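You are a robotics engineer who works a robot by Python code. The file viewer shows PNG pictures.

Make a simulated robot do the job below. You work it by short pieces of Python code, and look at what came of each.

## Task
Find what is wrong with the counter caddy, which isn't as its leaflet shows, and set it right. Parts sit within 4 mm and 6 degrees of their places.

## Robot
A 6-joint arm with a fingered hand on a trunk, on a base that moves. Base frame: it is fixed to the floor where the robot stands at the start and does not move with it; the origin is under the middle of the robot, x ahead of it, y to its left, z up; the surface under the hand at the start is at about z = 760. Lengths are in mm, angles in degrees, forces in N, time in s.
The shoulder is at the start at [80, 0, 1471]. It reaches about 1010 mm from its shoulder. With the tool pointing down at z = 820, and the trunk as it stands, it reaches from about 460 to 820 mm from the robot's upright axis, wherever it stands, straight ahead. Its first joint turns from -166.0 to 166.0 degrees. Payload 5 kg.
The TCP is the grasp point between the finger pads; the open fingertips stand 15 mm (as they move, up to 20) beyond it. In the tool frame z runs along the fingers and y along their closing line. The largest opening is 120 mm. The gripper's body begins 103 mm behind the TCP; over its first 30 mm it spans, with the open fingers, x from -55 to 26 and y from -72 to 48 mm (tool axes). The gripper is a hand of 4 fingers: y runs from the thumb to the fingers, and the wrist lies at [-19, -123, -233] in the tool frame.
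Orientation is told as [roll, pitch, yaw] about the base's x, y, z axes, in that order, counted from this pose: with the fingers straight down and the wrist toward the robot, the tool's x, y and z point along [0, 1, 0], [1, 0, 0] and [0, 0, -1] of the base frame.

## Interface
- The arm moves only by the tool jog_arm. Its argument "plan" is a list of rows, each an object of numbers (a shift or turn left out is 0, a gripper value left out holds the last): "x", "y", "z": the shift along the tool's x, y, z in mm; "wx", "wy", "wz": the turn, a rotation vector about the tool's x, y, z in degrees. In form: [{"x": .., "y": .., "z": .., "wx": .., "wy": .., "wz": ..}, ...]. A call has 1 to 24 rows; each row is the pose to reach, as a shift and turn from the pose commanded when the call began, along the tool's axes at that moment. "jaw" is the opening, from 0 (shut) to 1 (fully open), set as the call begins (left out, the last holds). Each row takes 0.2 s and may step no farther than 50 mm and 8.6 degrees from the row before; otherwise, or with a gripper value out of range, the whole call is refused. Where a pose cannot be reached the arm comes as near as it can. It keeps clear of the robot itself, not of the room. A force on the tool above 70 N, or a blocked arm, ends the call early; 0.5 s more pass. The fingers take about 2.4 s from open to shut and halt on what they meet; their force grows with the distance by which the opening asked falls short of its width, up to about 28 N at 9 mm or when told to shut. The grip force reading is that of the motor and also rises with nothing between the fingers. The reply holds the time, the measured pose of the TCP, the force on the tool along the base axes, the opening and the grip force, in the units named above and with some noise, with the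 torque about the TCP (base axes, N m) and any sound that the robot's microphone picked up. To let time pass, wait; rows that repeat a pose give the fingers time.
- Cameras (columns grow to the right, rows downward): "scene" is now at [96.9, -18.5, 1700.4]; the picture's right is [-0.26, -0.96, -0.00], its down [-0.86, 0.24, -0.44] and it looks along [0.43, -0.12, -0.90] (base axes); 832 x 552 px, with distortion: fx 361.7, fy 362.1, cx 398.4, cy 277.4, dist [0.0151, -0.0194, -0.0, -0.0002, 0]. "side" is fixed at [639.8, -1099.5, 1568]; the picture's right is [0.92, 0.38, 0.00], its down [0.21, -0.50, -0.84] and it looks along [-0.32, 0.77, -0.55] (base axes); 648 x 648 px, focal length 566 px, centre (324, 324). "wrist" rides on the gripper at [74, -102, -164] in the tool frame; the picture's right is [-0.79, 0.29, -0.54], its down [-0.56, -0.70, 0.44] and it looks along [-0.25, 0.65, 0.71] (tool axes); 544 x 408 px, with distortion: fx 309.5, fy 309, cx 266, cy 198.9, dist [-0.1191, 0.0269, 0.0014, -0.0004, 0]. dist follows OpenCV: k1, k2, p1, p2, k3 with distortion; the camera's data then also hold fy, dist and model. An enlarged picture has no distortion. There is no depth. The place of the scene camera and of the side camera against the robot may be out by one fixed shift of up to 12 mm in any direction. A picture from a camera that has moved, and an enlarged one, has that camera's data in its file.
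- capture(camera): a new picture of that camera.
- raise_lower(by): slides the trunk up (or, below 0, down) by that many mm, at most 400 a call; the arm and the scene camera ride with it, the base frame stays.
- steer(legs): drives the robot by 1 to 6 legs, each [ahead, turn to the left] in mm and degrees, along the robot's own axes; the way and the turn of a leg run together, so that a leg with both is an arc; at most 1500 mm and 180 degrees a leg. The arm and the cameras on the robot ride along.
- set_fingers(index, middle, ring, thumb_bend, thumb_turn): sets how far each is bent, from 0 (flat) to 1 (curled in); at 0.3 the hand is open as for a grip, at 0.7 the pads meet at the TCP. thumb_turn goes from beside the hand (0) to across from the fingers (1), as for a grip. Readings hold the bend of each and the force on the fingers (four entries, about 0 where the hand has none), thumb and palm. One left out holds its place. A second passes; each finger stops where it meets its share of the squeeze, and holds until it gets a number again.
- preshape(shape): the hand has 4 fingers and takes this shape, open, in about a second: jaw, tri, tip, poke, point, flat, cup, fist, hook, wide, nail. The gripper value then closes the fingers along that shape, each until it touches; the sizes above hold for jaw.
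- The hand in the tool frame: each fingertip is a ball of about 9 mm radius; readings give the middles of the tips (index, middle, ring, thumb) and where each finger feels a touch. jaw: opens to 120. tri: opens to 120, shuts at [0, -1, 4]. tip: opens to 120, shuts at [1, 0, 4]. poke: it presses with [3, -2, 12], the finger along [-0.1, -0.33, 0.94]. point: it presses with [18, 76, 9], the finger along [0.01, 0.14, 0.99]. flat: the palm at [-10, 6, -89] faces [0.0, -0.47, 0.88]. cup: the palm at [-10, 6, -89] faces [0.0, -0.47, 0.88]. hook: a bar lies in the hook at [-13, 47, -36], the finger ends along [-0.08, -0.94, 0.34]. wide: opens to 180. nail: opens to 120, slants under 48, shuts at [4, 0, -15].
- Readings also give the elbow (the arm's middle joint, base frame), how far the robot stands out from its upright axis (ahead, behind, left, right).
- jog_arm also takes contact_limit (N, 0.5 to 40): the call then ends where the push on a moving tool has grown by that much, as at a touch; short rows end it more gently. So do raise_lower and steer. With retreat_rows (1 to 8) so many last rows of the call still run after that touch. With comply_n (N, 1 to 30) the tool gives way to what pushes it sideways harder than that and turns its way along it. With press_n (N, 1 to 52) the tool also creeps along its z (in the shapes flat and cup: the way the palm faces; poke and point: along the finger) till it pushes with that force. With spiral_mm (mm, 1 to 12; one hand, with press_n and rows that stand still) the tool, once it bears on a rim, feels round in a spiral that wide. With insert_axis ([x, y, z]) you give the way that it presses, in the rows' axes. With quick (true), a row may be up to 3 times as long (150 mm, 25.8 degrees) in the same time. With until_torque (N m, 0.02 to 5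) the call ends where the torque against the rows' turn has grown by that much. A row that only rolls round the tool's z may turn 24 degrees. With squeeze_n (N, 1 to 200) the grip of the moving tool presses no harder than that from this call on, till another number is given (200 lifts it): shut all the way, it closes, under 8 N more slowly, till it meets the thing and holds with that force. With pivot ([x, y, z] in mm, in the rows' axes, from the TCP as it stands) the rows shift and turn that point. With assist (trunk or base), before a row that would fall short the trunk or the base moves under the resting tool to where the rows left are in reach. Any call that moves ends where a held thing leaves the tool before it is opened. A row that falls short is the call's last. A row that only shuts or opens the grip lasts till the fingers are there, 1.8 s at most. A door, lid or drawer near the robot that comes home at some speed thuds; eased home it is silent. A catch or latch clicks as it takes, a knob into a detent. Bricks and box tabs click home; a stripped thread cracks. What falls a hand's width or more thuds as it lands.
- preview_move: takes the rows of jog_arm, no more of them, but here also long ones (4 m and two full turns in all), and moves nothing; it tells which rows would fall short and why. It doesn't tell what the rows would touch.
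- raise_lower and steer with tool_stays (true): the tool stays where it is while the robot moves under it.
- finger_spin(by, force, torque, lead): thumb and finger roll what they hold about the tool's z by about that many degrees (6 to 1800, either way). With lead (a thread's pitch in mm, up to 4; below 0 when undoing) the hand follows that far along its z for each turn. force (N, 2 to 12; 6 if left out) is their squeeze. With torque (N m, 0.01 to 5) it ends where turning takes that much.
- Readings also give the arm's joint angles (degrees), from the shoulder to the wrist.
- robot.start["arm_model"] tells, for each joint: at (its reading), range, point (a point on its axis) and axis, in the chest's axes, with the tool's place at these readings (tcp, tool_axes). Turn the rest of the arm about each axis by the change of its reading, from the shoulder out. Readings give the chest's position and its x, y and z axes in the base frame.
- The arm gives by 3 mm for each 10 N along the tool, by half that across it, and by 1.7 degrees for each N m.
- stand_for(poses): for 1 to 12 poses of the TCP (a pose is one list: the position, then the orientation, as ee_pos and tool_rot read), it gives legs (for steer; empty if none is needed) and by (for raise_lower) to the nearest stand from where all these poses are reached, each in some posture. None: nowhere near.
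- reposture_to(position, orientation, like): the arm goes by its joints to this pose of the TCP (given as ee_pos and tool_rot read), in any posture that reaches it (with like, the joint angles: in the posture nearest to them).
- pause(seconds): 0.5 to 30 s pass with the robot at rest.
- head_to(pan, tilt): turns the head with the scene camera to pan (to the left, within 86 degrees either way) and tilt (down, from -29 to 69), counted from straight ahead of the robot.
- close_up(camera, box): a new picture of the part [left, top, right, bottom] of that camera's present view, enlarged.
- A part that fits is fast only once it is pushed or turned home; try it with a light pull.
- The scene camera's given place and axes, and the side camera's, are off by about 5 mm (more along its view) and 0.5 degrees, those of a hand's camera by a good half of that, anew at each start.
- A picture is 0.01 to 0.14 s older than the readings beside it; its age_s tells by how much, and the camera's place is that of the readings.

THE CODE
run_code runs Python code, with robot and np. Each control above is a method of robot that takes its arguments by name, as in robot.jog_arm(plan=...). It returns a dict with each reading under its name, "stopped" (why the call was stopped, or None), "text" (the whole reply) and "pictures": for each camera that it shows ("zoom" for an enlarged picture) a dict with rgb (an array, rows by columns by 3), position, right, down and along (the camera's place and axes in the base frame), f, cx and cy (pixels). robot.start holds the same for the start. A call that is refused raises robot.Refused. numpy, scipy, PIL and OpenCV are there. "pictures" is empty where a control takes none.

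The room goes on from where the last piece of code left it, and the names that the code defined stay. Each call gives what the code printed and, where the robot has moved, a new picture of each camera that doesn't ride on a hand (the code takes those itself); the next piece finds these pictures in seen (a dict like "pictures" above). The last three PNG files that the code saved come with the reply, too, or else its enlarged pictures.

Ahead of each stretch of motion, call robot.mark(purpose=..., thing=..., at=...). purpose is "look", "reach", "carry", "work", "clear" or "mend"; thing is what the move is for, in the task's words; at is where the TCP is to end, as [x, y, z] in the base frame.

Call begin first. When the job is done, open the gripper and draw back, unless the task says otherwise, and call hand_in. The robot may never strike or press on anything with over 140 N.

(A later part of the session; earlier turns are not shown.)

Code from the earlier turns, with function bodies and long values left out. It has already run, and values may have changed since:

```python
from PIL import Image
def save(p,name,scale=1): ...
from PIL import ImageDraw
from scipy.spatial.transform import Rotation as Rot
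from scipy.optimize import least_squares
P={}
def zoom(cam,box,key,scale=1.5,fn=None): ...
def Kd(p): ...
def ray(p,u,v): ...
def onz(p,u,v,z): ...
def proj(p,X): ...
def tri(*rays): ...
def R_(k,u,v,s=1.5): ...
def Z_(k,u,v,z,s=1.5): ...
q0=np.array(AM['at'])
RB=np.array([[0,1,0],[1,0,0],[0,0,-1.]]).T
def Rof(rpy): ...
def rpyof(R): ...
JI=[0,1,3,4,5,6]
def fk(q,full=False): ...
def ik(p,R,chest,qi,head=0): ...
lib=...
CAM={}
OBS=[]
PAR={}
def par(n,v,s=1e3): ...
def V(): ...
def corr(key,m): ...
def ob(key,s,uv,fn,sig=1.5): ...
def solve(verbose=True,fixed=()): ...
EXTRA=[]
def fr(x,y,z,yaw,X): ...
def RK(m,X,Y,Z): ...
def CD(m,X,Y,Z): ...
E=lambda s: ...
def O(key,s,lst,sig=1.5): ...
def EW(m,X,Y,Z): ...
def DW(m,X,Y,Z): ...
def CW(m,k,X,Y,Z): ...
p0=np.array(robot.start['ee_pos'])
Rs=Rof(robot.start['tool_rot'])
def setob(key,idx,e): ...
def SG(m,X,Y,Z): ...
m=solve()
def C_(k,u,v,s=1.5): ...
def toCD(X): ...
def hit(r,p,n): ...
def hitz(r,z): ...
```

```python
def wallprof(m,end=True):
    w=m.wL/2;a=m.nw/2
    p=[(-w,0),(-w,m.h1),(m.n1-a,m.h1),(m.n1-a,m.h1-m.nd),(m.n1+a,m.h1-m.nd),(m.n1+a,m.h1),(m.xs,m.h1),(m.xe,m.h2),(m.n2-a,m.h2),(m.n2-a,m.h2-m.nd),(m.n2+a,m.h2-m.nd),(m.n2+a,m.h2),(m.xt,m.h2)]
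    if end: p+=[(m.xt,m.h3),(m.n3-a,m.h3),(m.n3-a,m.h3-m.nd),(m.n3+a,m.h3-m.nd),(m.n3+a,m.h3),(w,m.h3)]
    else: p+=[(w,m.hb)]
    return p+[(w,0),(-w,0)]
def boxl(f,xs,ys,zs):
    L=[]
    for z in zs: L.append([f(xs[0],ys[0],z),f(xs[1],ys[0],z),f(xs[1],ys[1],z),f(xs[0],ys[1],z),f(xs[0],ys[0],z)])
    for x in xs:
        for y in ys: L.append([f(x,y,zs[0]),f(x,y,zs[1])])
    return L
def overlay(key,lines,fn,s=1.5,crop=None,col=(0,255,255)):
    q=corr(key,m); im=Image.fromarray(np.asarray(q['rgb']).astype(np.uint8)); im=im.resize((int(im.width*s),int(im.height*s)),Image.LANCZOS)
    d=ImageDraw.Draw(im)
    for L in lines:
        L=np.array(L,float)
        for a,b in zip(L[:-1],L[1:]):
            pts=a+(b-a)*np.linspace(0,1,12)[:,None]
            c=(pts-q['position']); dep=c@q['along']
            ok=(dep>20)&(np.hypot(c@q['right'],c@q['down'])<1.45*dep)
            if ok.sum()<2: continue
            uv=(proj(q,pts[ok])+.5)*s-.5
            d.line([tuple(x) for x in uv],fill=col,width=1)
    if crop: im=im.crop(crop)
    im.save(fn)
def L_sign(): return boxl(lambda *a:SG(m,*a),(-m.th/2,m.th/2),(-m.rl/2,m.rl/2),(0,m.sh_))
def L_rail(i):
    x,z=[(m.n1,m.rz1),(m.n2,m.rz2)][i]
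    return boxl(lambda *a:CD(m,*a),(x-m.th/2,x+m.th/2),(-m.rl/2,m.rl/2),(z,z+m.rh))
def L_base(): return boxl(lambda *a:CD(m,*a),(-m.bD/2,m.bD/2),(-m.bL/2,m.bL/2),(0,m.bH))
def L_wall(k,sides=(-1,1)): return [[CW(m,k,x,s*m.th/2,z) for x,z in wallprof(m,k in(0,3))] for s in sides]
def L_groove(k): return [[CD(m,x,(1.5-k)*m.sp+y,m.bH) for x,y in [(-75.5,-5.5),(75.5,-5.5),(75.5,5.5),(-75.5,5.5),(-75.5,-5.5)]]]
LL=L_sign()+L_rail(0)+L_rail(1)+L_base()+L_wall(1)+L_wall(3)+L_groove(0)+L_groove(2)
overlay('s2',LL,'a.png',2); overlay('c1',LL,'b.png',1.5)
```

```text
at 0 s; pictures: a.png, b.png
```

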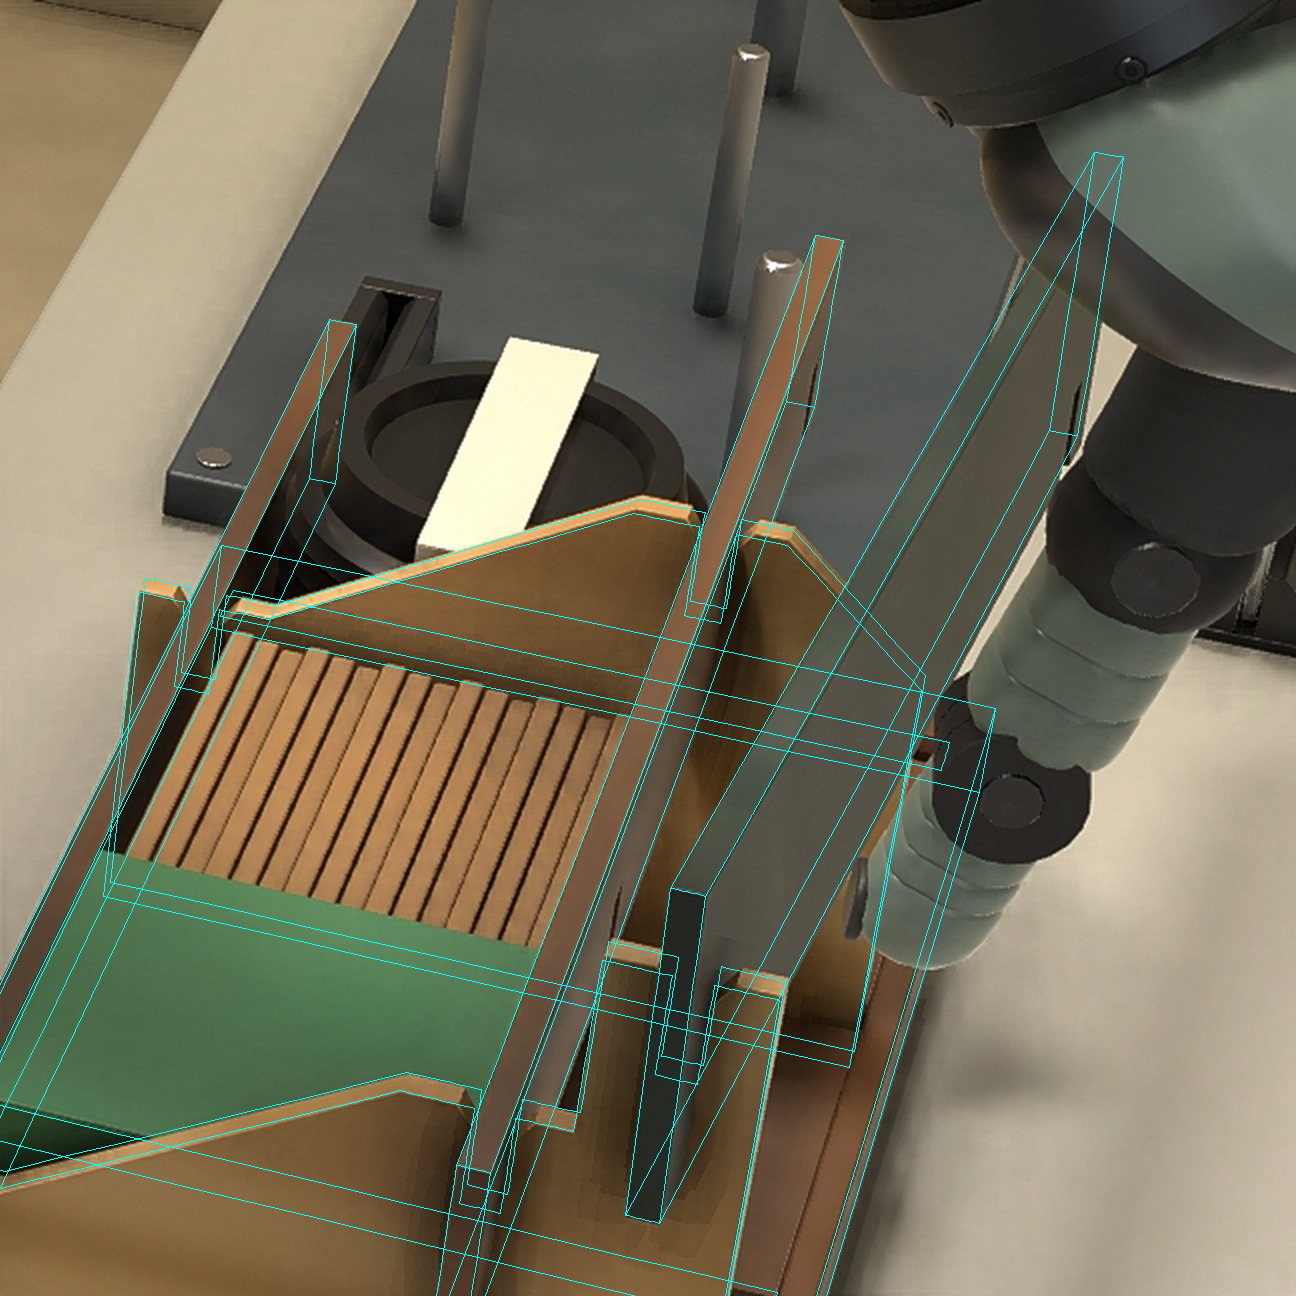

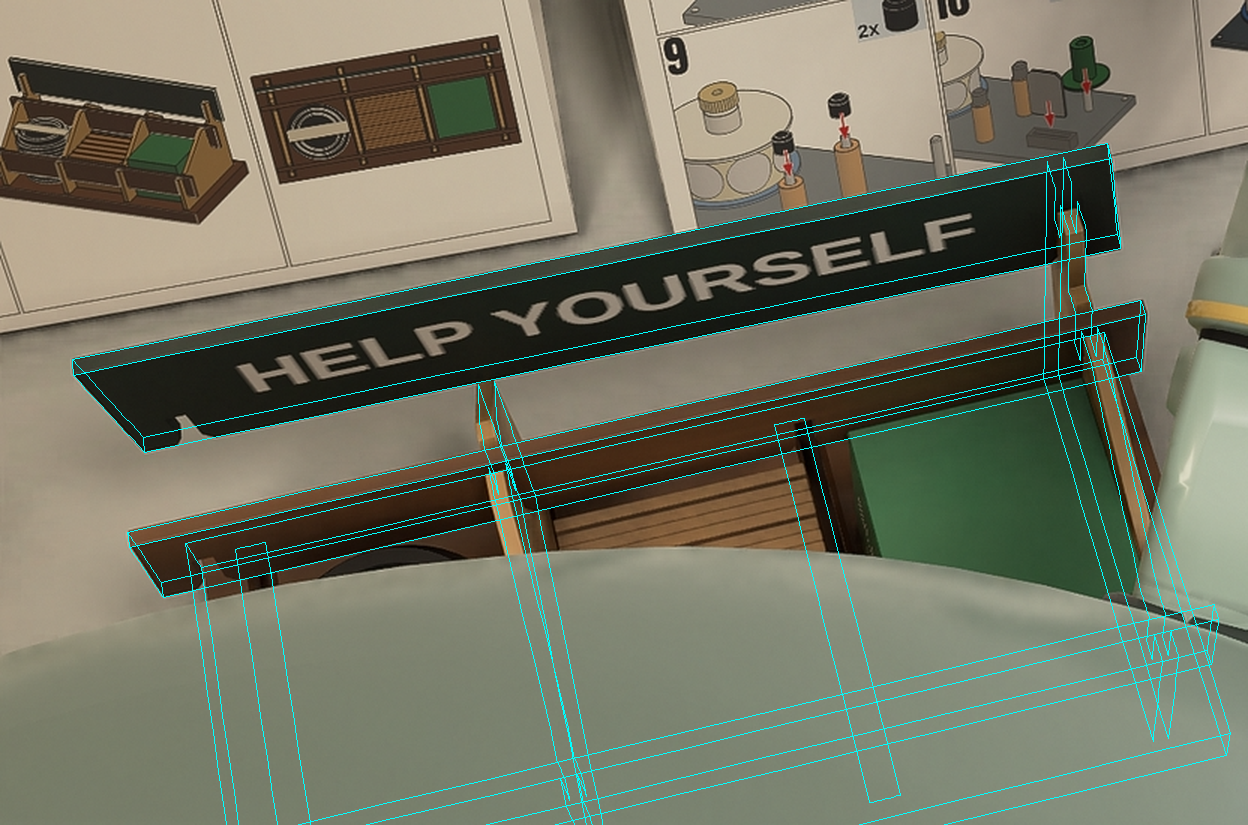

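```python
nx=fr(0,0,0,m.cyaw,(1,0,0)); ny=fr(0,0,0,m.cyaw,(0,1,0))
pf=CD(m,m.n2-m.th/2,0,0)
for n,k,uv in [('notch0 L','c2',(326,757)),('notch0 R','c2',(352,751)),('notch2 L','c3',(444,571)),('notch2 R','c3',(476,564)),('n0 cham L','c2',(326,808)),('n0 cham R','c2',(396,793)),('n2 cham R','c3',(497,606)),('n2 cham L','c3',(435,620))]:
    print(n,toCD(hit(C_(k,*uv),pf,nx)))
for n,k,uv in [('g0 L','c2',(414,790)),('g0 inner L','c2',(430,786)),('g0 inner R','c2',(447,783)),('g0 R','c2',(465,778)),('g2 R cham','c3',(497,610)),('g2 R cham b','c3',(556,780)),('g2 inner R','c3',(540,780)),('g2 inner R','c3',(486,610))]:
    print(n,toCD(hitz(C_(k,*uv),m.tz+m.bH)))
for n,uv in [('g2 back L',(1098,672)),('g2 back R',(1090,706)),('g2 inner L',(1094,692)),('g0 back L',(1258,115)),('g0 back R',(1250,135))]:
    print(n,toCD(hitz(C_('s3',*uv,2),m.tz+m.bH)))
# sign notch
sn=np.cross(SG(m,0,1,0)-SG(m,0,0,0),SG(m,0,0,1)-SG(m,0,0,0))
def toSG(X):
    o=SG(m,0,0,0); return np.array([(X-o)@(SG(m,*e)-o) for e in np.eye(3)])
for uv in [(286,504),(305,500),(290,553),(356,540)]: print('sign notch',toSG(hit(C_('c2',*uv),SG(m,-m.th/2,0,0),sn)))
# goods
for z in [820,830,840,850,860]:
    print(z,'green',[toCD(hitz(C_('c3',*uv),z))[:2] for uv in [(540,585),(953,491)]],[toCD(hitz(C_('s3',*uv,2),z))[:2] for uv in [(427,226),(304,472)]])
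for z in [810,820,830,840]:
    print(z,'stir',[toCD(hitz(C_('c3',*uv),z))[:2] for uv in [(19,741),(459,641)]],[toCD(hitz(C_('s3',*uv,2),z))[:2] for uv in [(558,8),(940,90)]])
for z in [830,840,850,860]:
    print(z,'lids band',[toCD(hitz(C_('s2',*uv),z))[:2] for uv in [(383,253),(449,265),(313,408)]])
for n,uv in [('orange',(423,411)),('red',(416,453)),('yellow',(473,440))]: print(n,[hitz(ray(corr_side,*uv),z) for corr_side in [(P.__setitem__('S0',robot.start['pictures']['side']),CAM.__setitem__('S0','side'),corr('S0',m))[2]] for z in (770,800,820)])
q=corr('S0',m)
print('leaflet', [hitz(ray(q,*uv),760) for uv in [(486,537),(612,580)]], 'edge',[hitz(ray(q,*uv),760) for uv in [(215,648),(330,440),(440,255)]])
```

```text
notch0 L [ 30.2 151.4 105.5]
notch0 R [ 30.2 146.6 105.5]
notch2 L [ 30.2 -47.5 104.8]
notch2 R [ 30.2 -53.7 104.7]
n0 cham L [ 30.2 156.6  85.4]
n0 cham R [ 30.2 143.6  85. ]
n2 cham R [ 30.2 -56.6  85.8]
n2 cham L [ 30.2 -44.4  86. ]
g0 L [ 62.5 151.5  21.3]
g0 inner L [ 62.6 148.3  21.3]
g0 inner R [ 62.4 144.9  21.3]
g0 R [ 62.6 141.2  21.3]
g2 R cham [ 62.4 -59.8  21.3]
g2 R cham b [ 21.6 -62.7  21.3]
g2 inner R [ 22.4 -59.6  21.3]
g2 inner R [ 62.9 -57.6  21.3]
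g2 back L [ 75.1 -45.2  21.3]
g2 back R [ 75.5 -55.9  21.3]
g2 inner L [ 75.4 -51.5  21.3]
g0 back L [ 72.3 154.3  21.3]
g0 back R [ 72.  146.1  21.3]
sign notch [ -2.8 150.2  19.7]
sign notch [ -2.8 146.6  19.7]
sign notch [ -2.8 156.7  -0. ]
sign notch [ -2.8 143.9  -0.3]
820 green [array([ 45.8, -67.2]), array([  45.5, -151.9])] [array([-65.1,  -8.3]), array([-65.6, -94.2])]
830 green [array([ 40.6, -66.6]), array([  40.3, -150.3])] [array([-62.3, -22.8]), array([ -62.7, -107.5])]
840 green [array([ 35.5, -65.9]), array([  35.2, -148.7])] [array([-59.4, -37.2]), array([ -59.9, -120.8])]
850 green [array([ 30.3, -65.3]), array([  30. , -147.1])] [array([-56.6, -51.7]), array([ -57.1, -134.1])]
860 green [array([ 25.2, -64.7]), array([  24.9, -145.5])] [array([-53.8, -66.1]), array([ -54.2, -147.4])]
810 stir [array([43.2, 39.7]), array([ 42.8, -49.4])] [array([-63.3,  93.1]), array([14.7, 93.1])]
820 stir [array([38.2, 39.1]), array([ 37.7, -48.9])] [array([-60.6,  77.5]), array([16.5, 77.5])]
830 stir [array([33.1, 38.5]), array([ 32.7, -48.5])] [array([-57.8,  61.9]), array([18.2, 61.9])]
840 stir [array([28. , 37.9]), array([ 27.6, -48.1])] [array([-55. ,  46.3]), array([19.9, 46.3])]
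830 lids band [array([-31.3, 198.8]), array([-12.7, 199.4]), array([-31.4, 108.8])]
840 lids band [array([-28.9, 181.3]), array([-10.5, 181.9]), array([-28.9,  92.5])]
850 lids band [array([-26.5, 163.9]), array([ -8.3, 164.4]), array([-26.5,  76.3])]
860 lids band [array([-24.1, 146.4]), array([ -6.2, 147. ]), array([-24.1,  60. ])]
orange [array([ 485.1, -205.6,  770. ]), array([ 490.8, -239.5,  800. ]), array([ 494.6, -262.1,  820. ])]
red [array([ 502. , -327.2,  770. ]), array([ 507.1, -356.6,  800. ]), array([ 510.4, -376.2,  820. ])]
yellow [array([ 596.5, -251.1,  770. ]), array([ 598. , -283.3,  800. ]), array([ 599. , -304.8,  820. ])]
leaflet [array([ 655.6, -457.7,  760. ]), array([ 847.2, -462.1,  760. ])] edge [array([ 336. , -782.8,  760. ]), array([ 333.3, -348. ,  760. ]), array([350.7, 555. , 760. ])]
at 0 s; pictures: none, as the robot has not moved
```

```python
# let the lattice lean sideways against the base
par('lean',0,3); par('bL',336,1e3)
EXTRA.append(lambda m:(m.bL-m.rl)/0.5)
def CW(m,k,X,Y,Z): return CD(m,X,(1.5-k)*m.sp+Y+Z*np.radians(m.lean),m.bf+Z)
def RL(m,i,X,Y,Z):
    x,z=[(m.n1,m.rz1),(m.n2,m.rz2)][i]
    return CD(m,x+X,Y+[m.ry1,m.ry2][i],z+Z)
par('ry1',2,3);par('ry2',3,3)
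for key,i0,lst in [('s3',8,['RL(m,1,-m.th/2,-m.rl/2,m.rh)','RL(m,1,m.th/2,-m.rl/2,m.rh)','RL(m,1,-m.th/2,-m.rl/2,0)','RL(m,1,m.th/2,-m.rl/2,0)','RL(m,0,-m.th/2,-m.rl/2,m.rh)','RL(m,0,m.th/2,-m.rl/2,m.rh)','RL(m,0,-m.th/2,-m.rl/2,0)','RL(m,0,m.th/2,-m.rl/2,0)']),
  ('s2',0,['RL(m,1,-m.th/2,m.rl/2,m.rh)','RL(m,1,m.th/2,m.rl/2,m.rh)','RL(m,0,-m.th/2,m.rl/2,m.rh)','RL(m,0,m.th/2,m.rl/2,m.rh)']),
  ('c2',3,['RL(m,1,-m.th/2,m.rl/2,m.rh)','RL(m,1,m.th/2,m.rl/2,m.rh)','RL(m,1,-m.th/2,m.rl/2,0)']),('c3',3,['RL(m,1,-m.th/2,-m.rl/2,m.rh)','RL(m,1,m.th/2,-m.rl/2,m.rh)','RL(m,1,-m.th/2,-m.rl/2,0)'])]:
    for j,e in enumerate(lst): setob(key,i0+j,e)
O('c2',1.5,[((326,757),'RL(m,1,-m.th/2,1.5*m.sp+m.nw/2,m.nd)'),((352,751),'RL(m,1,-m.th/2,1.5*m.sp-m.nw/2,m.nd)')],4)
O('c3',1.5,[((444,571),'RL(m,1,-m.th/2,-.5*m.sp+m.nw/2,m.nd)'),((476,564),'RL(m,1,-m.th/2,-.5*m.sp-m.nw/2,m.nd)')],3)
m=solve()
def L_rail(i): return boxl(lambda *a:RL(m,i,*a),(-m.th/2,m.th/2),(-m.rl/2,m.rl/2),(0,m.rh))
def Rz(a): return Rot.from_euler('z',a,degrees=True).as_matrix()
def Rt(yaw,lam): return Rz(yaw)@RB@Rot.from_euler('y',lam,degrees=True).as_matrix()
last=robot.start
def meas(r=None):
    r=r or last; return np.array(r['ee_pos'],float),Rof(r['tool_rot'])
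def rows_of(poses,base):
    p0,R0=base; out=[]
    for p,R in poses:
        d=R0.T@(np.array(p)-p0); w=np.degrees(Rot.from_matrix(R0.T@R).as_rotvec())
        out.append(dict(x=float(d[0]),y=float(d[1]),z=float(d[2]),wx=float(w[0]),wy=float(w[1]),wz=float(w[2])))
    return out
print(Rt(-90,7)[:,2].round(2).tolist())
cand={'sign':([570,-60,925],-5,7),'back':([534,-103,877],0,7),'front':([439,-103,835],0,7),'frontup':([439,-103,930],0,7),
'slot2':([418,-525,795],-91,7),'slot3':([418,-563,795],-91,7),'slot5':([440,-639,815],-91,7),'slot5up':([440,-639,930],-91,7),'slot7':([440,-715,815],-91,7),
'endr':([580,-490,878],-91,28),'endrup':([580,-490,1050],-91,28),'endc':([550,128,884],-91,28),'endcup':([550,128,990],-91,28),
'divr':([547,-603,868],-91,10),'divrup':([547,-603,1000],-91,10),'divc':([517,-70,874],-91,10),'divcup':([517,-70,990],-91,10)}
for k,(p,y,l) in cand.items():
    print(k,[ (ik(p,Rt(y,l),[0.3,.5,1470.4+dz],q0)[0][JI].round().tolist(),round(ik(p,Rt(y,l),[0.3,.5,1470.4+dz],q0)[1])) for dz in (0,-60)])
    print('    ',robot.preview_move(plan=rows_of([(p,Rt(y,l))],meas()))['text'][:400])
print(robot.capture(camera='wrist').keys())
```

```text
c2 10 rms 0.8 []
c3 12 rms 0.5 []
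h1 2 rms 0.7 []
r1 5 rms 0.8 []
r3 24 rms 0.5 []
r4 16 rms 0.8 []
r5 43 rms 0.8 []
s2 7 rms 1.0 []
s3 22 rms 0.7 []
w0 1 rms 0.1 []
side_t0 -2.15(3.5), side_w0 -0.04(0.1), side_t1 0.77(2.9), side_w1 -0.03(0.2), side_t2 -2.06(4.7), side_w2 0.18(0.1), scene_t0 0.05(3.3), scene_w0 -0.25(0.1), scene_t1 -0.11(3.1), scene_w1 -0.26(0.1), scene_t2 2.64(4.1), scene_w2 -0.12(0.2), wrist_t0 -0.22(1.9), wrist_w0 -0.03(0.2), wrist_t1 0.20(1.8), wrist_w1 -0.03(0.2), wrist_t2 -0.60(2.5), wrist_w2 -0.00(0.2), sh0 -1.41(3.0), sh1 -3.45(3.5), sh2 -1.78(3.4), tz 759.98(2.0), rx 443.09(1.6), ry -487.56(2.7), ryaw -0.95(0.2), rL 168.97(0.8), rH 22.75(0.4), rp 37.92(0.2), re 13.81(0.2), rw 7.47(0.4), rc 1.64(0.2), rf 4.61(0.5), cx 501.44(1.5), cy -22.38(2.6), cyaw -0.58(0.2), bL 335.14(1.7), bD 164.50(0.8), bH 21.31(0.5), wL 149.48(0.7), th 5.64(0.1), h1 73.43(0.5), h2 113.62(0.7), h3 148.37(0.8), n1 -61.85(0.3), n2 32.95(0.2), n3 60.90(0.3), nw 6.80(0.2), nd 19.84(0.2), xs -48.74(0.3), xe 17.13(0.2), xt 46.06(0.3), eX 89.50(0.4), eY -0.31(0.3), eT -0.14(0.2), dX 89.49(0.4), dY -0.04(0.4), dT -0.30(0.3), bf 10.77(0.5), sp 99.64(0.5), rl 335.18(1.6), rh 39.36(0.3), rz1 44.97(0.9), rz2 85.19(0.6), sh_ 61.26(0.5), sz 120.30(0.8), sT -5.35(0.2), sYaw -4.18(0.1), hb 88.39(0.7), sLean -2.44(0.3), sX 1.22(0.3), sY 4.18(0.6), lean 2.44(0.3), ry1 2.04(1.1), ry2 3.45(0.6)
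[0.12, 0.0, -0.99]
sign [([15.0, 1.0, 111.0, 12.0, -76.0, -7.0], 0), ([15.0, 4.0, 118.0, 12.0, -86.0, -5.0], 0)]
     every row is in reach
fingertips at the last pose, as now bent (base frame): [[637.0, -56.0, 922.0], [636.0, -78.0, 918.0], [634.0, -100.0, 920.0], [500.0, -53.0, 923.0]]
back [([25.0, -2.0, 106.0, 21.0, -72.0, -23.0], 0), ([25.0, -0.0, 114.0, 20.0, -82.0, -19.0], 0)]
     every row is in reach
fingertips at the last pose, as now bent (base frame): [[600.0, -93.0, 874.0], [601.0, -115.0, 870.0], [601.0, -138.0, 873.0], [463.0, -102.0, 875.0]]
front [([33.0, -14.0, 110.0, 26.0, -68.0, -34.0], 0), ([33.0, -13.0, 120.0, 25.0, -78.0, -29.0], 0)]
     every row is in reach
fingertips at the last pose, as now bent (base frame): [[505.0, -93.0, 832.0], [506.0, -115.0, 828.0], [506.0, -137.0, 831.0], [368.0, -101.0, 833.0]]
frontup [([33.0, -12.0, 125.0, 24.0, -83.0, -27.0], 0), ([33.0, -9.0, 133.0, 24.0, -94.0, -22.0], 0)]
     every row is in reach
fingertips at the last pose, as now bent (base frame): [[506.0, -93.0, 927.0], [507.0, -115.0, 923.0], [507.0, -138.0, 926.0], [369.0, -102.0, 928.0]]
slot2 [([54.0, 18.0, 67.0, -21.0, -52.0, 48.0], 0), ([54.0, 17.0, 78.0, -19.0, -62.0, 43.0], 0)]
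     every row is in reach
fingertips at the last pose, as now bent (base frame): [[423.0, -592.0, 792.0], [402.0, -592.0, 788.0], [379.0, -592.0, 790.0], [418.0, -455.0, 793.0]]
slot3 [([56.0, 23.0, 58.0, -20.0, -49.0, 46.0], 0), ([56.0, 22.0, 71.0, -18.0, -59.0, 41.0], 0)]
     every row is in reach
fingertips at the last pose, as now bent (base frame): [[423.0, -630.0, 792.0], [402.0, -630.0, 788.0], [379.0, -630.0, 790.0], [418.0, -493.0, 793.0]]
slot5 [([59.0, 40.0, 32.0, -22.0, -39.0, 48.0], 0), ([59.0, 35.0, 52.0, -17.0, -53.0, 41.0], 0)]
     every row is in reach
fingertips at the last pose, as now bent (base frame): [[445.0, -706.0, 811.0], [424.0, -706.0, 808.0], [401.0, -706.0, 810.0], [440.0, -569.0, 813.0]]
slot5up [([59.0, 34.0, 63.0, -16.0, -63.0, 38.0], 0), ([59.0, 35.0, 71.0, -15.0, -72.0, 35.0], 0)]
     every row is in reach
fingertips at the last pose, as now bent (base frame): [[446.0, -706.0, 926.0], [424.0, -707.0, 923.0], [401.0, -706.0, 925.0], [440.0, -569.0, 928.0]]
slot7 [([62.0, 51.0, 12.0, -28.0, -24.0, 53.0], 38), ([62.0, 55.0, 12.0, -23.0, -32.0, 47.0], 11)]
     would fall short: row 1 (row 1: the arm is stretched; short by 63.0 mm and 10.0 degrees; the last pose is in reach with the trunk moved by -100.0 mm; with assist the robot looks for a place from which the rows are in reach)
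fingertips at the last pose, as now bent (base frame): [[445.0, -782.0, 811.0], [424.0, -782.0, 808.0], [401.0, -782.0, 810.0], [440.0, -645.0, 813.0]]
endr [([44.0, 21.0, 70.0, -14.0, -48.0, 62.0], 0), ([44.0, 21.0, 80.0, -12.0, -58.0, 59.0], 0)]
     every row is in reach
fingertips at the last pose, as now bent (base frame): [[586.0, -557.0, 878.0], [567.0, -558.0, 866.0], [545.0, -557.0, 861.0], [581.0, -420.0, 876.0]]
endrup [([44.0, 25.0, 94.0, -11.0, -75.0, 55.0], 0), ([44.0, 29.0, 98.0, -11.0, -83.0, 53.0], 0)]
     every row is in reach
fingertips at the last pose, as now bent (base frame): [[586.0, -557.0, 1050.0], [567.0, -558.0, 1038.0], [546.0, -557.0, 1033.0], [581.0, -420.0, 1048.0]]
endc [([-36.0, 7.0, 91.0, -46.0, -99.0, 129.0], 0), ([-36.0, 8.0, 100.0, -47.0, -106.0, 122.0], 0)]
     every row is in reach
fingertips at the last pose, as now bent (base frame): [[556.0, 61.0, 885.0], [537.0, 60.0, 873.0], [516.0, 61.0, 867.0], [551.0, 198.0, 883.0]]
endcup [([-36.0, 9.0, 106.0, -49.0, -111.0, 116.0], 0), ([-36.0, 11.0, 113.0, -53.0, -115.0, 108.0], 8)]
     every row is in reach
fingertips at the last pose, as now bent (base frame): [[556.0, 61.0, 991.0], [537.0, 60.0, 979.0], [516.0, 61.0, 973.0], [551.0, 198.0, 989.0]]
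divr [([50.0, 43.0, 36.0, -24.0, -47.0, 56.0], 0), ([50.0, 40.0, 52.0, -20.0, -59.0, 50.0], 0)]
     every row is in reach
fingertips at the last pose, as now bent (base frame): [[553.0, -670.0, 865.0], [531.0, -671.0, 860.0], [509.0, -670.0, 861.0], [547.0, -533.0, 865.0]]
divrup [([50.0, 40.0, 64.0, -18.0, -70.0, 46.0], 0), ([50.0, 42.0, 70.0, -18.0, -78.0, 43.0], 0)]
     every row is in reach
fingertips at the last pose, as now bent (base frame): [[553.0, -670.0, 997.0], [531.0, -671.0, 992.0], [509.0, -670.0, 993.0], [547.0, -533.0, 997.0]]
divc [([-8.0, 1.0, 102.0, -38.0, -97.0, 95.0], 0), ([-8.0, 2.0, 110.0, -40.0, -105.0, 89.0], 0)]
     every row is in reach
fingertips at the last pose, as now bent (base frame): [[523.0, -137.0, 872.0], [501.0, -138.0, 867.0], [479.0, -137.0, 868.0], [517.0, 0.0, 872.0]]
divcup [([-8.0, 5.0, 117.0, -42.0, -112.0, 82.0], 0), ([-8.0, 7.0, 124.0, -45.0, -115.0, 76.0], 15)]
     every row is in reach
fingertips at the last pose, as now bent (base frame): [[523.0, -137.0, 988.0], [502.0, -138.0, 983.0], [479.0, -137.0, 984.0], [517.0, 0.0, 988.0]]
dict_keys(['stopped', 'text', 'taken', 'pictures'])
at 0 s; pictures: scene, side
```

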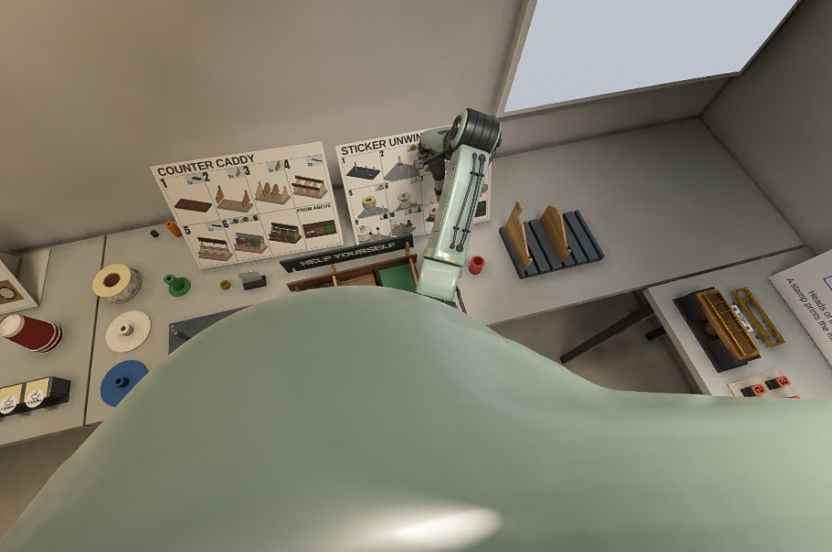

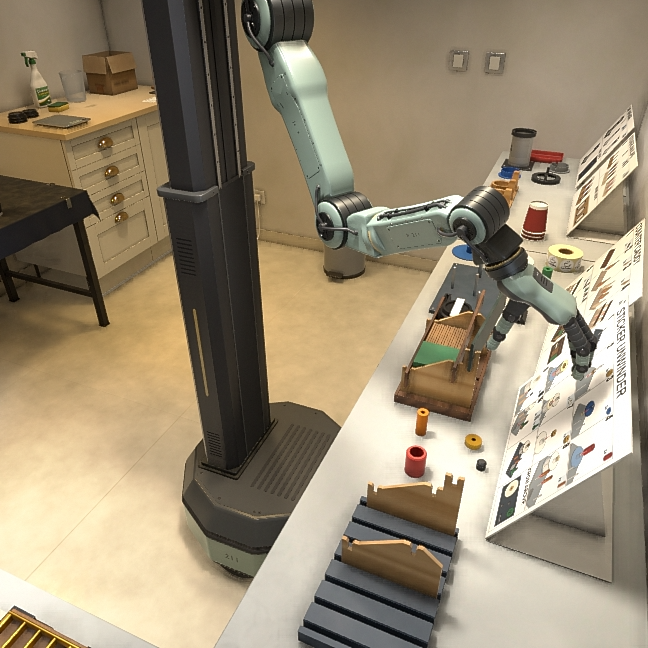

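```python
from scipy.spatial.transform import Slerp
CMD=[np.array(robot.start['ee_pos'],float),Rof([0,0,0])]
LOG=[]
def blend(a,b,t):
    return a[0]+(b[0]-a[0])*t, a[1]@Rot.from_rotvec(Rot.from_matrix(a[1].T@b[1]).as_rotvec()*t).as_matrix()
def dist(a,b): return max(np.linalg.norm(a[0]-b[0]),5.6*np.degrees(Rot.from_matrix(a[1].T@b[1]).magnitude()))
def dense(W,rad=40):
    W=[(np.array(w[0],float),w[1],(w[2] if len(w)>2 else rad)) for w in W]
    pts=[W[0][:2]]
    for i in range(1,len(W)-1):
        a,b,c=W[i-1][:2],W[i][:2],W[i+1][:2]; r=W[i][2]
        la,lc=max(dist(a,b),1e-6),max(dist(b,c),1e-6)
        s=blend(b,a,min(r/la,.5 if i>1 else 1)); e=blend(b,c,min(r/lc,.5 if i<len(W)-2 else 1))
        st=pts[-1]
        pts+=[blend(st,s,t) for t in np.linspace(0,1,12)[1:]]
        pts+=[blend(blend(s,b,t),blend(b,e,t),t) for t in np.linspace(0,1,16)[1:]]
    st=pts[-1]; pts+=[blend(st,W[-1][:2],t) for t in np.linspace(0,1,12)[1:]]
    return pts
def sample(W,vmax=44,v0=10,v1=6,acc=14,rad=40):
    pts=dense(W,rad); s=np.r_[0,np.cumsum([dist(a,b) for a,b in zip(pts[:-1],pts[1:])])]; L=s[-1]
    if L<1e-3: return [pts[-1]]
    for n in range(1,200):
        st=np.array([min(vmax,v0+acc*i,v1+acc*(n-1-i)) for i in range(n)],float)
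        if st.sum()>=L: break
    out=[]
    for u in np.cumsum(st)*L/st.sum():
        i=min(np.searchsorted(s,u,'right')-1,len(pts)-2); out.append(blend(pts[i],pts[i+1],min(1,(u-s[i])/max(s[i+1]-s[i],1e-9))))
    out[-1]=pts[-1]
    return out
def brief(r):
    p,R=meas(r); e=np.degrees(Rot.from_matrix(R@CMD[1].T).as_rotvec())
    print('t',r['time'],'stop',r['stopped'],'p',p,'err',p-CMD[0],e.round(2).tolist(),'F',r['wrist_force'],'M',r['moment'],'open',r['opening'],'grip',r['grasp_force'],'ff',r['finger forces'],'chest',r['chest position'], {k:v for k,v in r.items() if 'sound' in k or 'heard' in k})
def run(poses,**kw):
    global last,CMD
    for i in range(0,len(poses),24):
        ch=poses[i:i+24]
        r=robot.jog_arm(plan=rows_of(ch,CMD),**kw); last=r; LOG.append(r)
        special=any(k in kw for k in ('press_n','comply_n'))
        if r['stopped'] or special: CMD=list(meas(r))
        else: CMD=[np.array(ch[-1][0],float),ch[-1][1]]
        brief(r)
        if r['stopped']: print(r['text']); break
    return r
def go(W,vmax=44,v0=10,v1=6,acc=14,rad=40,hold=0,**kw):
    ps=sample([tuple(CMD)]+list(W),vmax,v0,v1,acc,rad)
    return run(ps+[ps[-1]]*hold,**kw)
def check(W,**kw):
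    ps=sample([tuple(CMD)]+list(W),**kw); print(len(ps),'rows')
    sub=ps if len(ps)<=24 else [ps[int(i)] for i in np.linspace(0,len(ps)-1,24)]
    print(robot.preview_move(plan=rows_of(sub,CMD))['text'][:500]); return ps
def shot(key,cam='wrist',fn=None,s=2):
    P[key]=robot.capture(camera=cam)['pictures'][cam]; CAM[key]=cam; HP[key]=meas()
    if fn: save(P[key],fn,s)
def zm(key,cam,box,fn=None,s=2):
    zoom(cam,[int(b) for b in box],key,s,fn); CAM[key]=cam; HP[key]=meas()
HP={}
def Rsign(): return Rz(m.cyaw)@Rot.from_euler('yxz',[m.sLean,m.sT,m.sYaw],degrees=True).as_matrix()
Rg=Rsign()@Rt(0,7); pg=SG(m,0,-45,m.sh_-11); pre=SG(m,0,-45,m.sh_+32)
print(pg,pre,rpyof(Rg))
robot.mark(purpose='reach',thing='sign of the counter caddy',at=pg.tolist())
r=go([(pre+[5,-15,35],Rg),(pre,Rg)],jaw=0.25,rad=50)
print(r['text'])
shot('w1',fn='a.png')
zm('h2','side',[430,220,560,350],'b.png',1.5)
```

```text
[569.  -59.8 920.5] [567.5 -55.7 963.3] [ 1.6 -2.4 -4.5]
t 2.3 stop None p [567.  -54.8 963.7] err [-0.5  0.9  0.4] [-0.05, -0.07, -0.07] F [-0.7, -0.5, -0.6] M [0.01, -0.01, 0.01] open 30.0 grip 0.1 ff [0.1, 0.0, 0.1, 0.0, 0.0, 0.1] chest [0.2, 0.6, 1470.4] {}
time: 2.3
ee_pos: [567.0, -54.8, 963.7]
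tool_rot: [1.6, -2.5, -4.6]
wrist_force: [-0.7, -0.5, -0.6]
moment: [0.01, -0.01, 0.01]
opening: 30.0
grasp_force: 0.1
shape: jaw
bend: [0.62, 0.61, 0.6, 0.6, 1.0]
finger forces: [0.1, 0.0, 0.1, 0.0, 0.0, 0.1]
fingertips: [[7.3, 22.2, 3.6], [-13.6, 21.9, 5.5], [-36.5, 25.2, 0.0], [-0.4, -20.9, 1.9]]
joint angles: [11.2, 0.3, 0.0, 117.8, 5.7, -79.0, -5.3]
elbow: [120.3, -7.9, 1065.7]
joints allow a turn about the tool's z of: [90.0, -90.0]
trunk travel left (down, up): [-750.0, 90.0]
robot x, y, heading: [-4.5, 0.4, 0.3]
stands out: [635.0, 296.0, 338.0, 338.0]
chest position: [0.2, 0.6, 1470.4]
chest axes: [[1.0, 0.0, 0.0], [0.0, 1.0, 0.0], [0.0, 0.0, 1.0]]
head pan, tilt: [-15.4, 63.6]
at 2 s; pictures: scene, side, a.png, b.png
```

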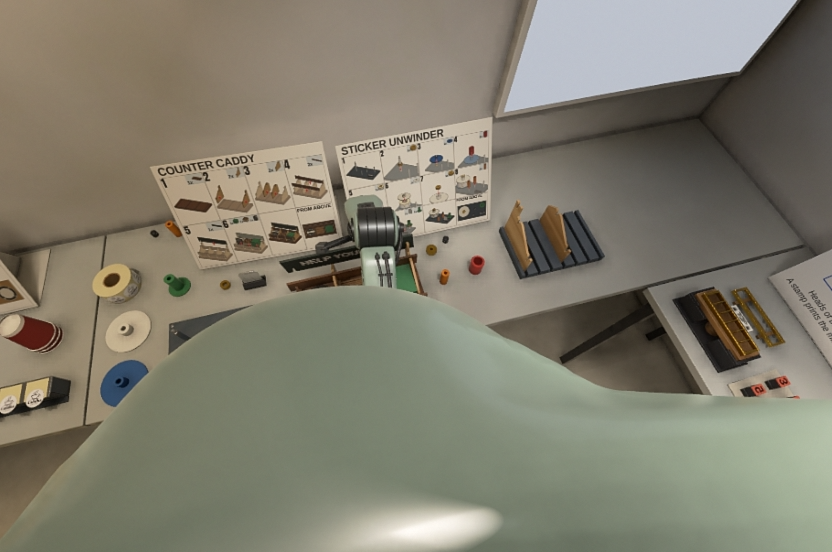

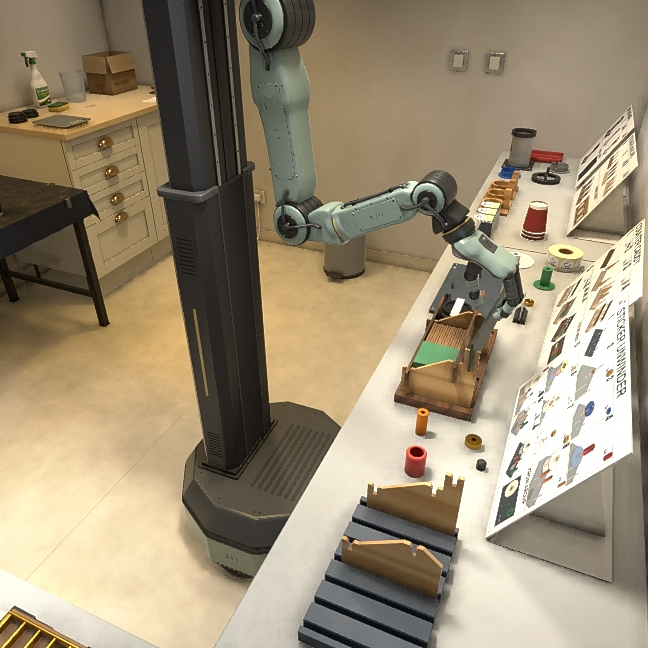

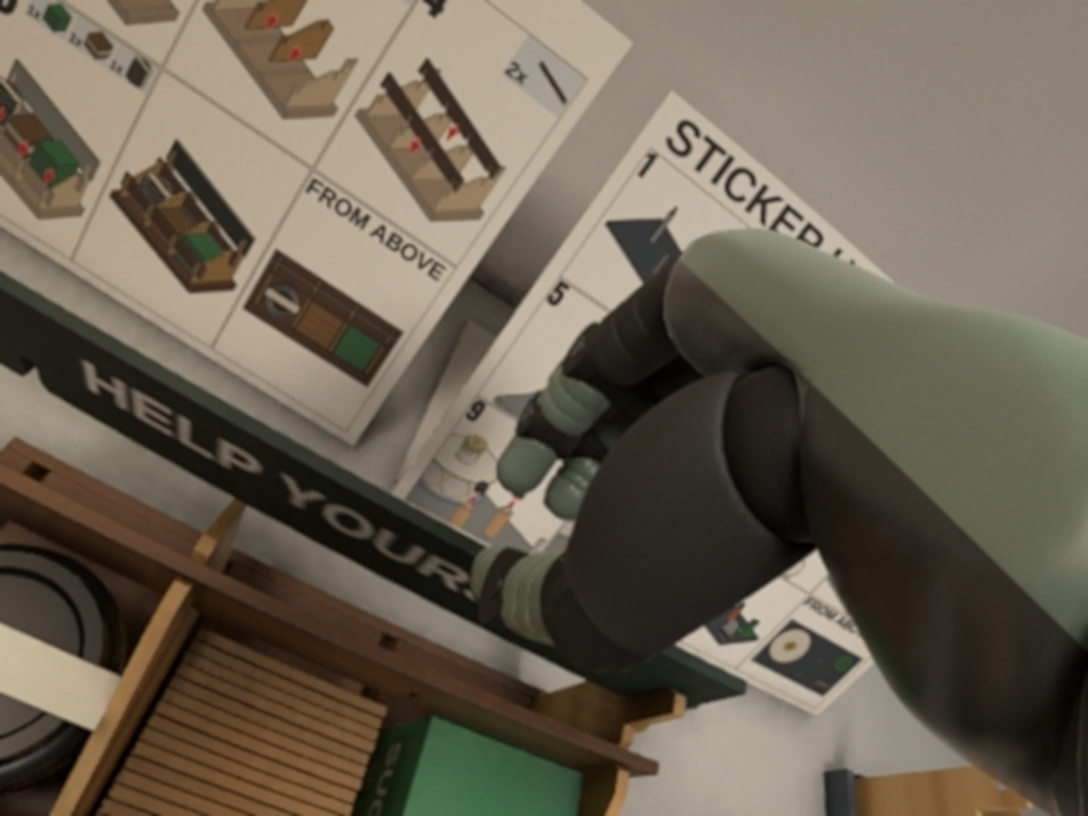

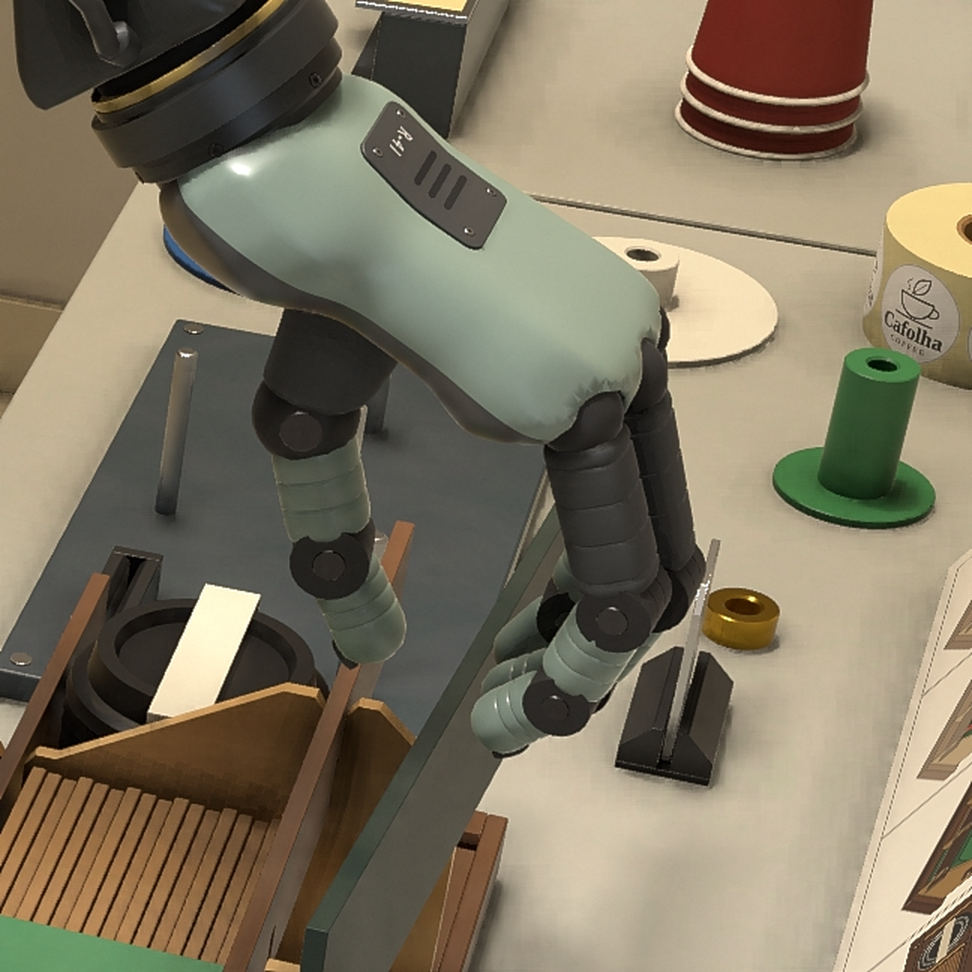

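```python
zm('w1a','wrist',[0,150,200,300],'a.png',2.2)
zm('w1b','wrist',[170,258,390,408],'b.png',2.2)
p,R=meas()
def toolpt(k,uv,s,xt):
    X=hit(C_(k,*uv,s),p+R[:,0]*xt,R[:,0]); return R.T@(X-p)
for n,uv,xt in [('ring tip',(500,720),-36.5),('ring dip',(557,707),-49),('ring pip',(615,622),-52),('thumb tip',(372,632),0),('thumb ip',(328,565),-12),('thumb mcp',(300,432),-12),('thumb ip out',(290,565),0),('thumb mcp out',(252,420),0),('ring dip out',(590,715),-39),('ring pip out',(652,625),-42),('mid pip out',(690,600),-14),('idx pip out',(706,575),10)]:
    print(n,toolpt('h2',uv,1.5,xt))
LL=L_sign()+L_rail(0)+L_rail(1)+L_base()+L_wall(1)+L_wall(3)+L_groove(0)+L_groove(2)
overlay('w1',LL,'c.png',2.4)
```

```text
ring tip [-36.5  24.6   1.2]
ring dip [-49.   40.4 -14.1]
ring pip [-52.   52.  -44.4]
thumb tip [ -0.  -18.5   4.4]
thumb ip [-12.  -30.  -21.3]
thumb mcp [-12.  -41.1 -60.4]
thumb ip out [ -0.  -42.8 -11.9]
thumb mcp out [  0.  -57.  -54.8]
ring dip out [-39.   47.6  -7.4]
ring pip out [-42.   59.8 -39.6]
mid pip out [-14.   64.9 -32.6]
idx pip out [ 10.   65.1 -27. ]
at 2 s; pictures: a.png, b.png, c.png
```

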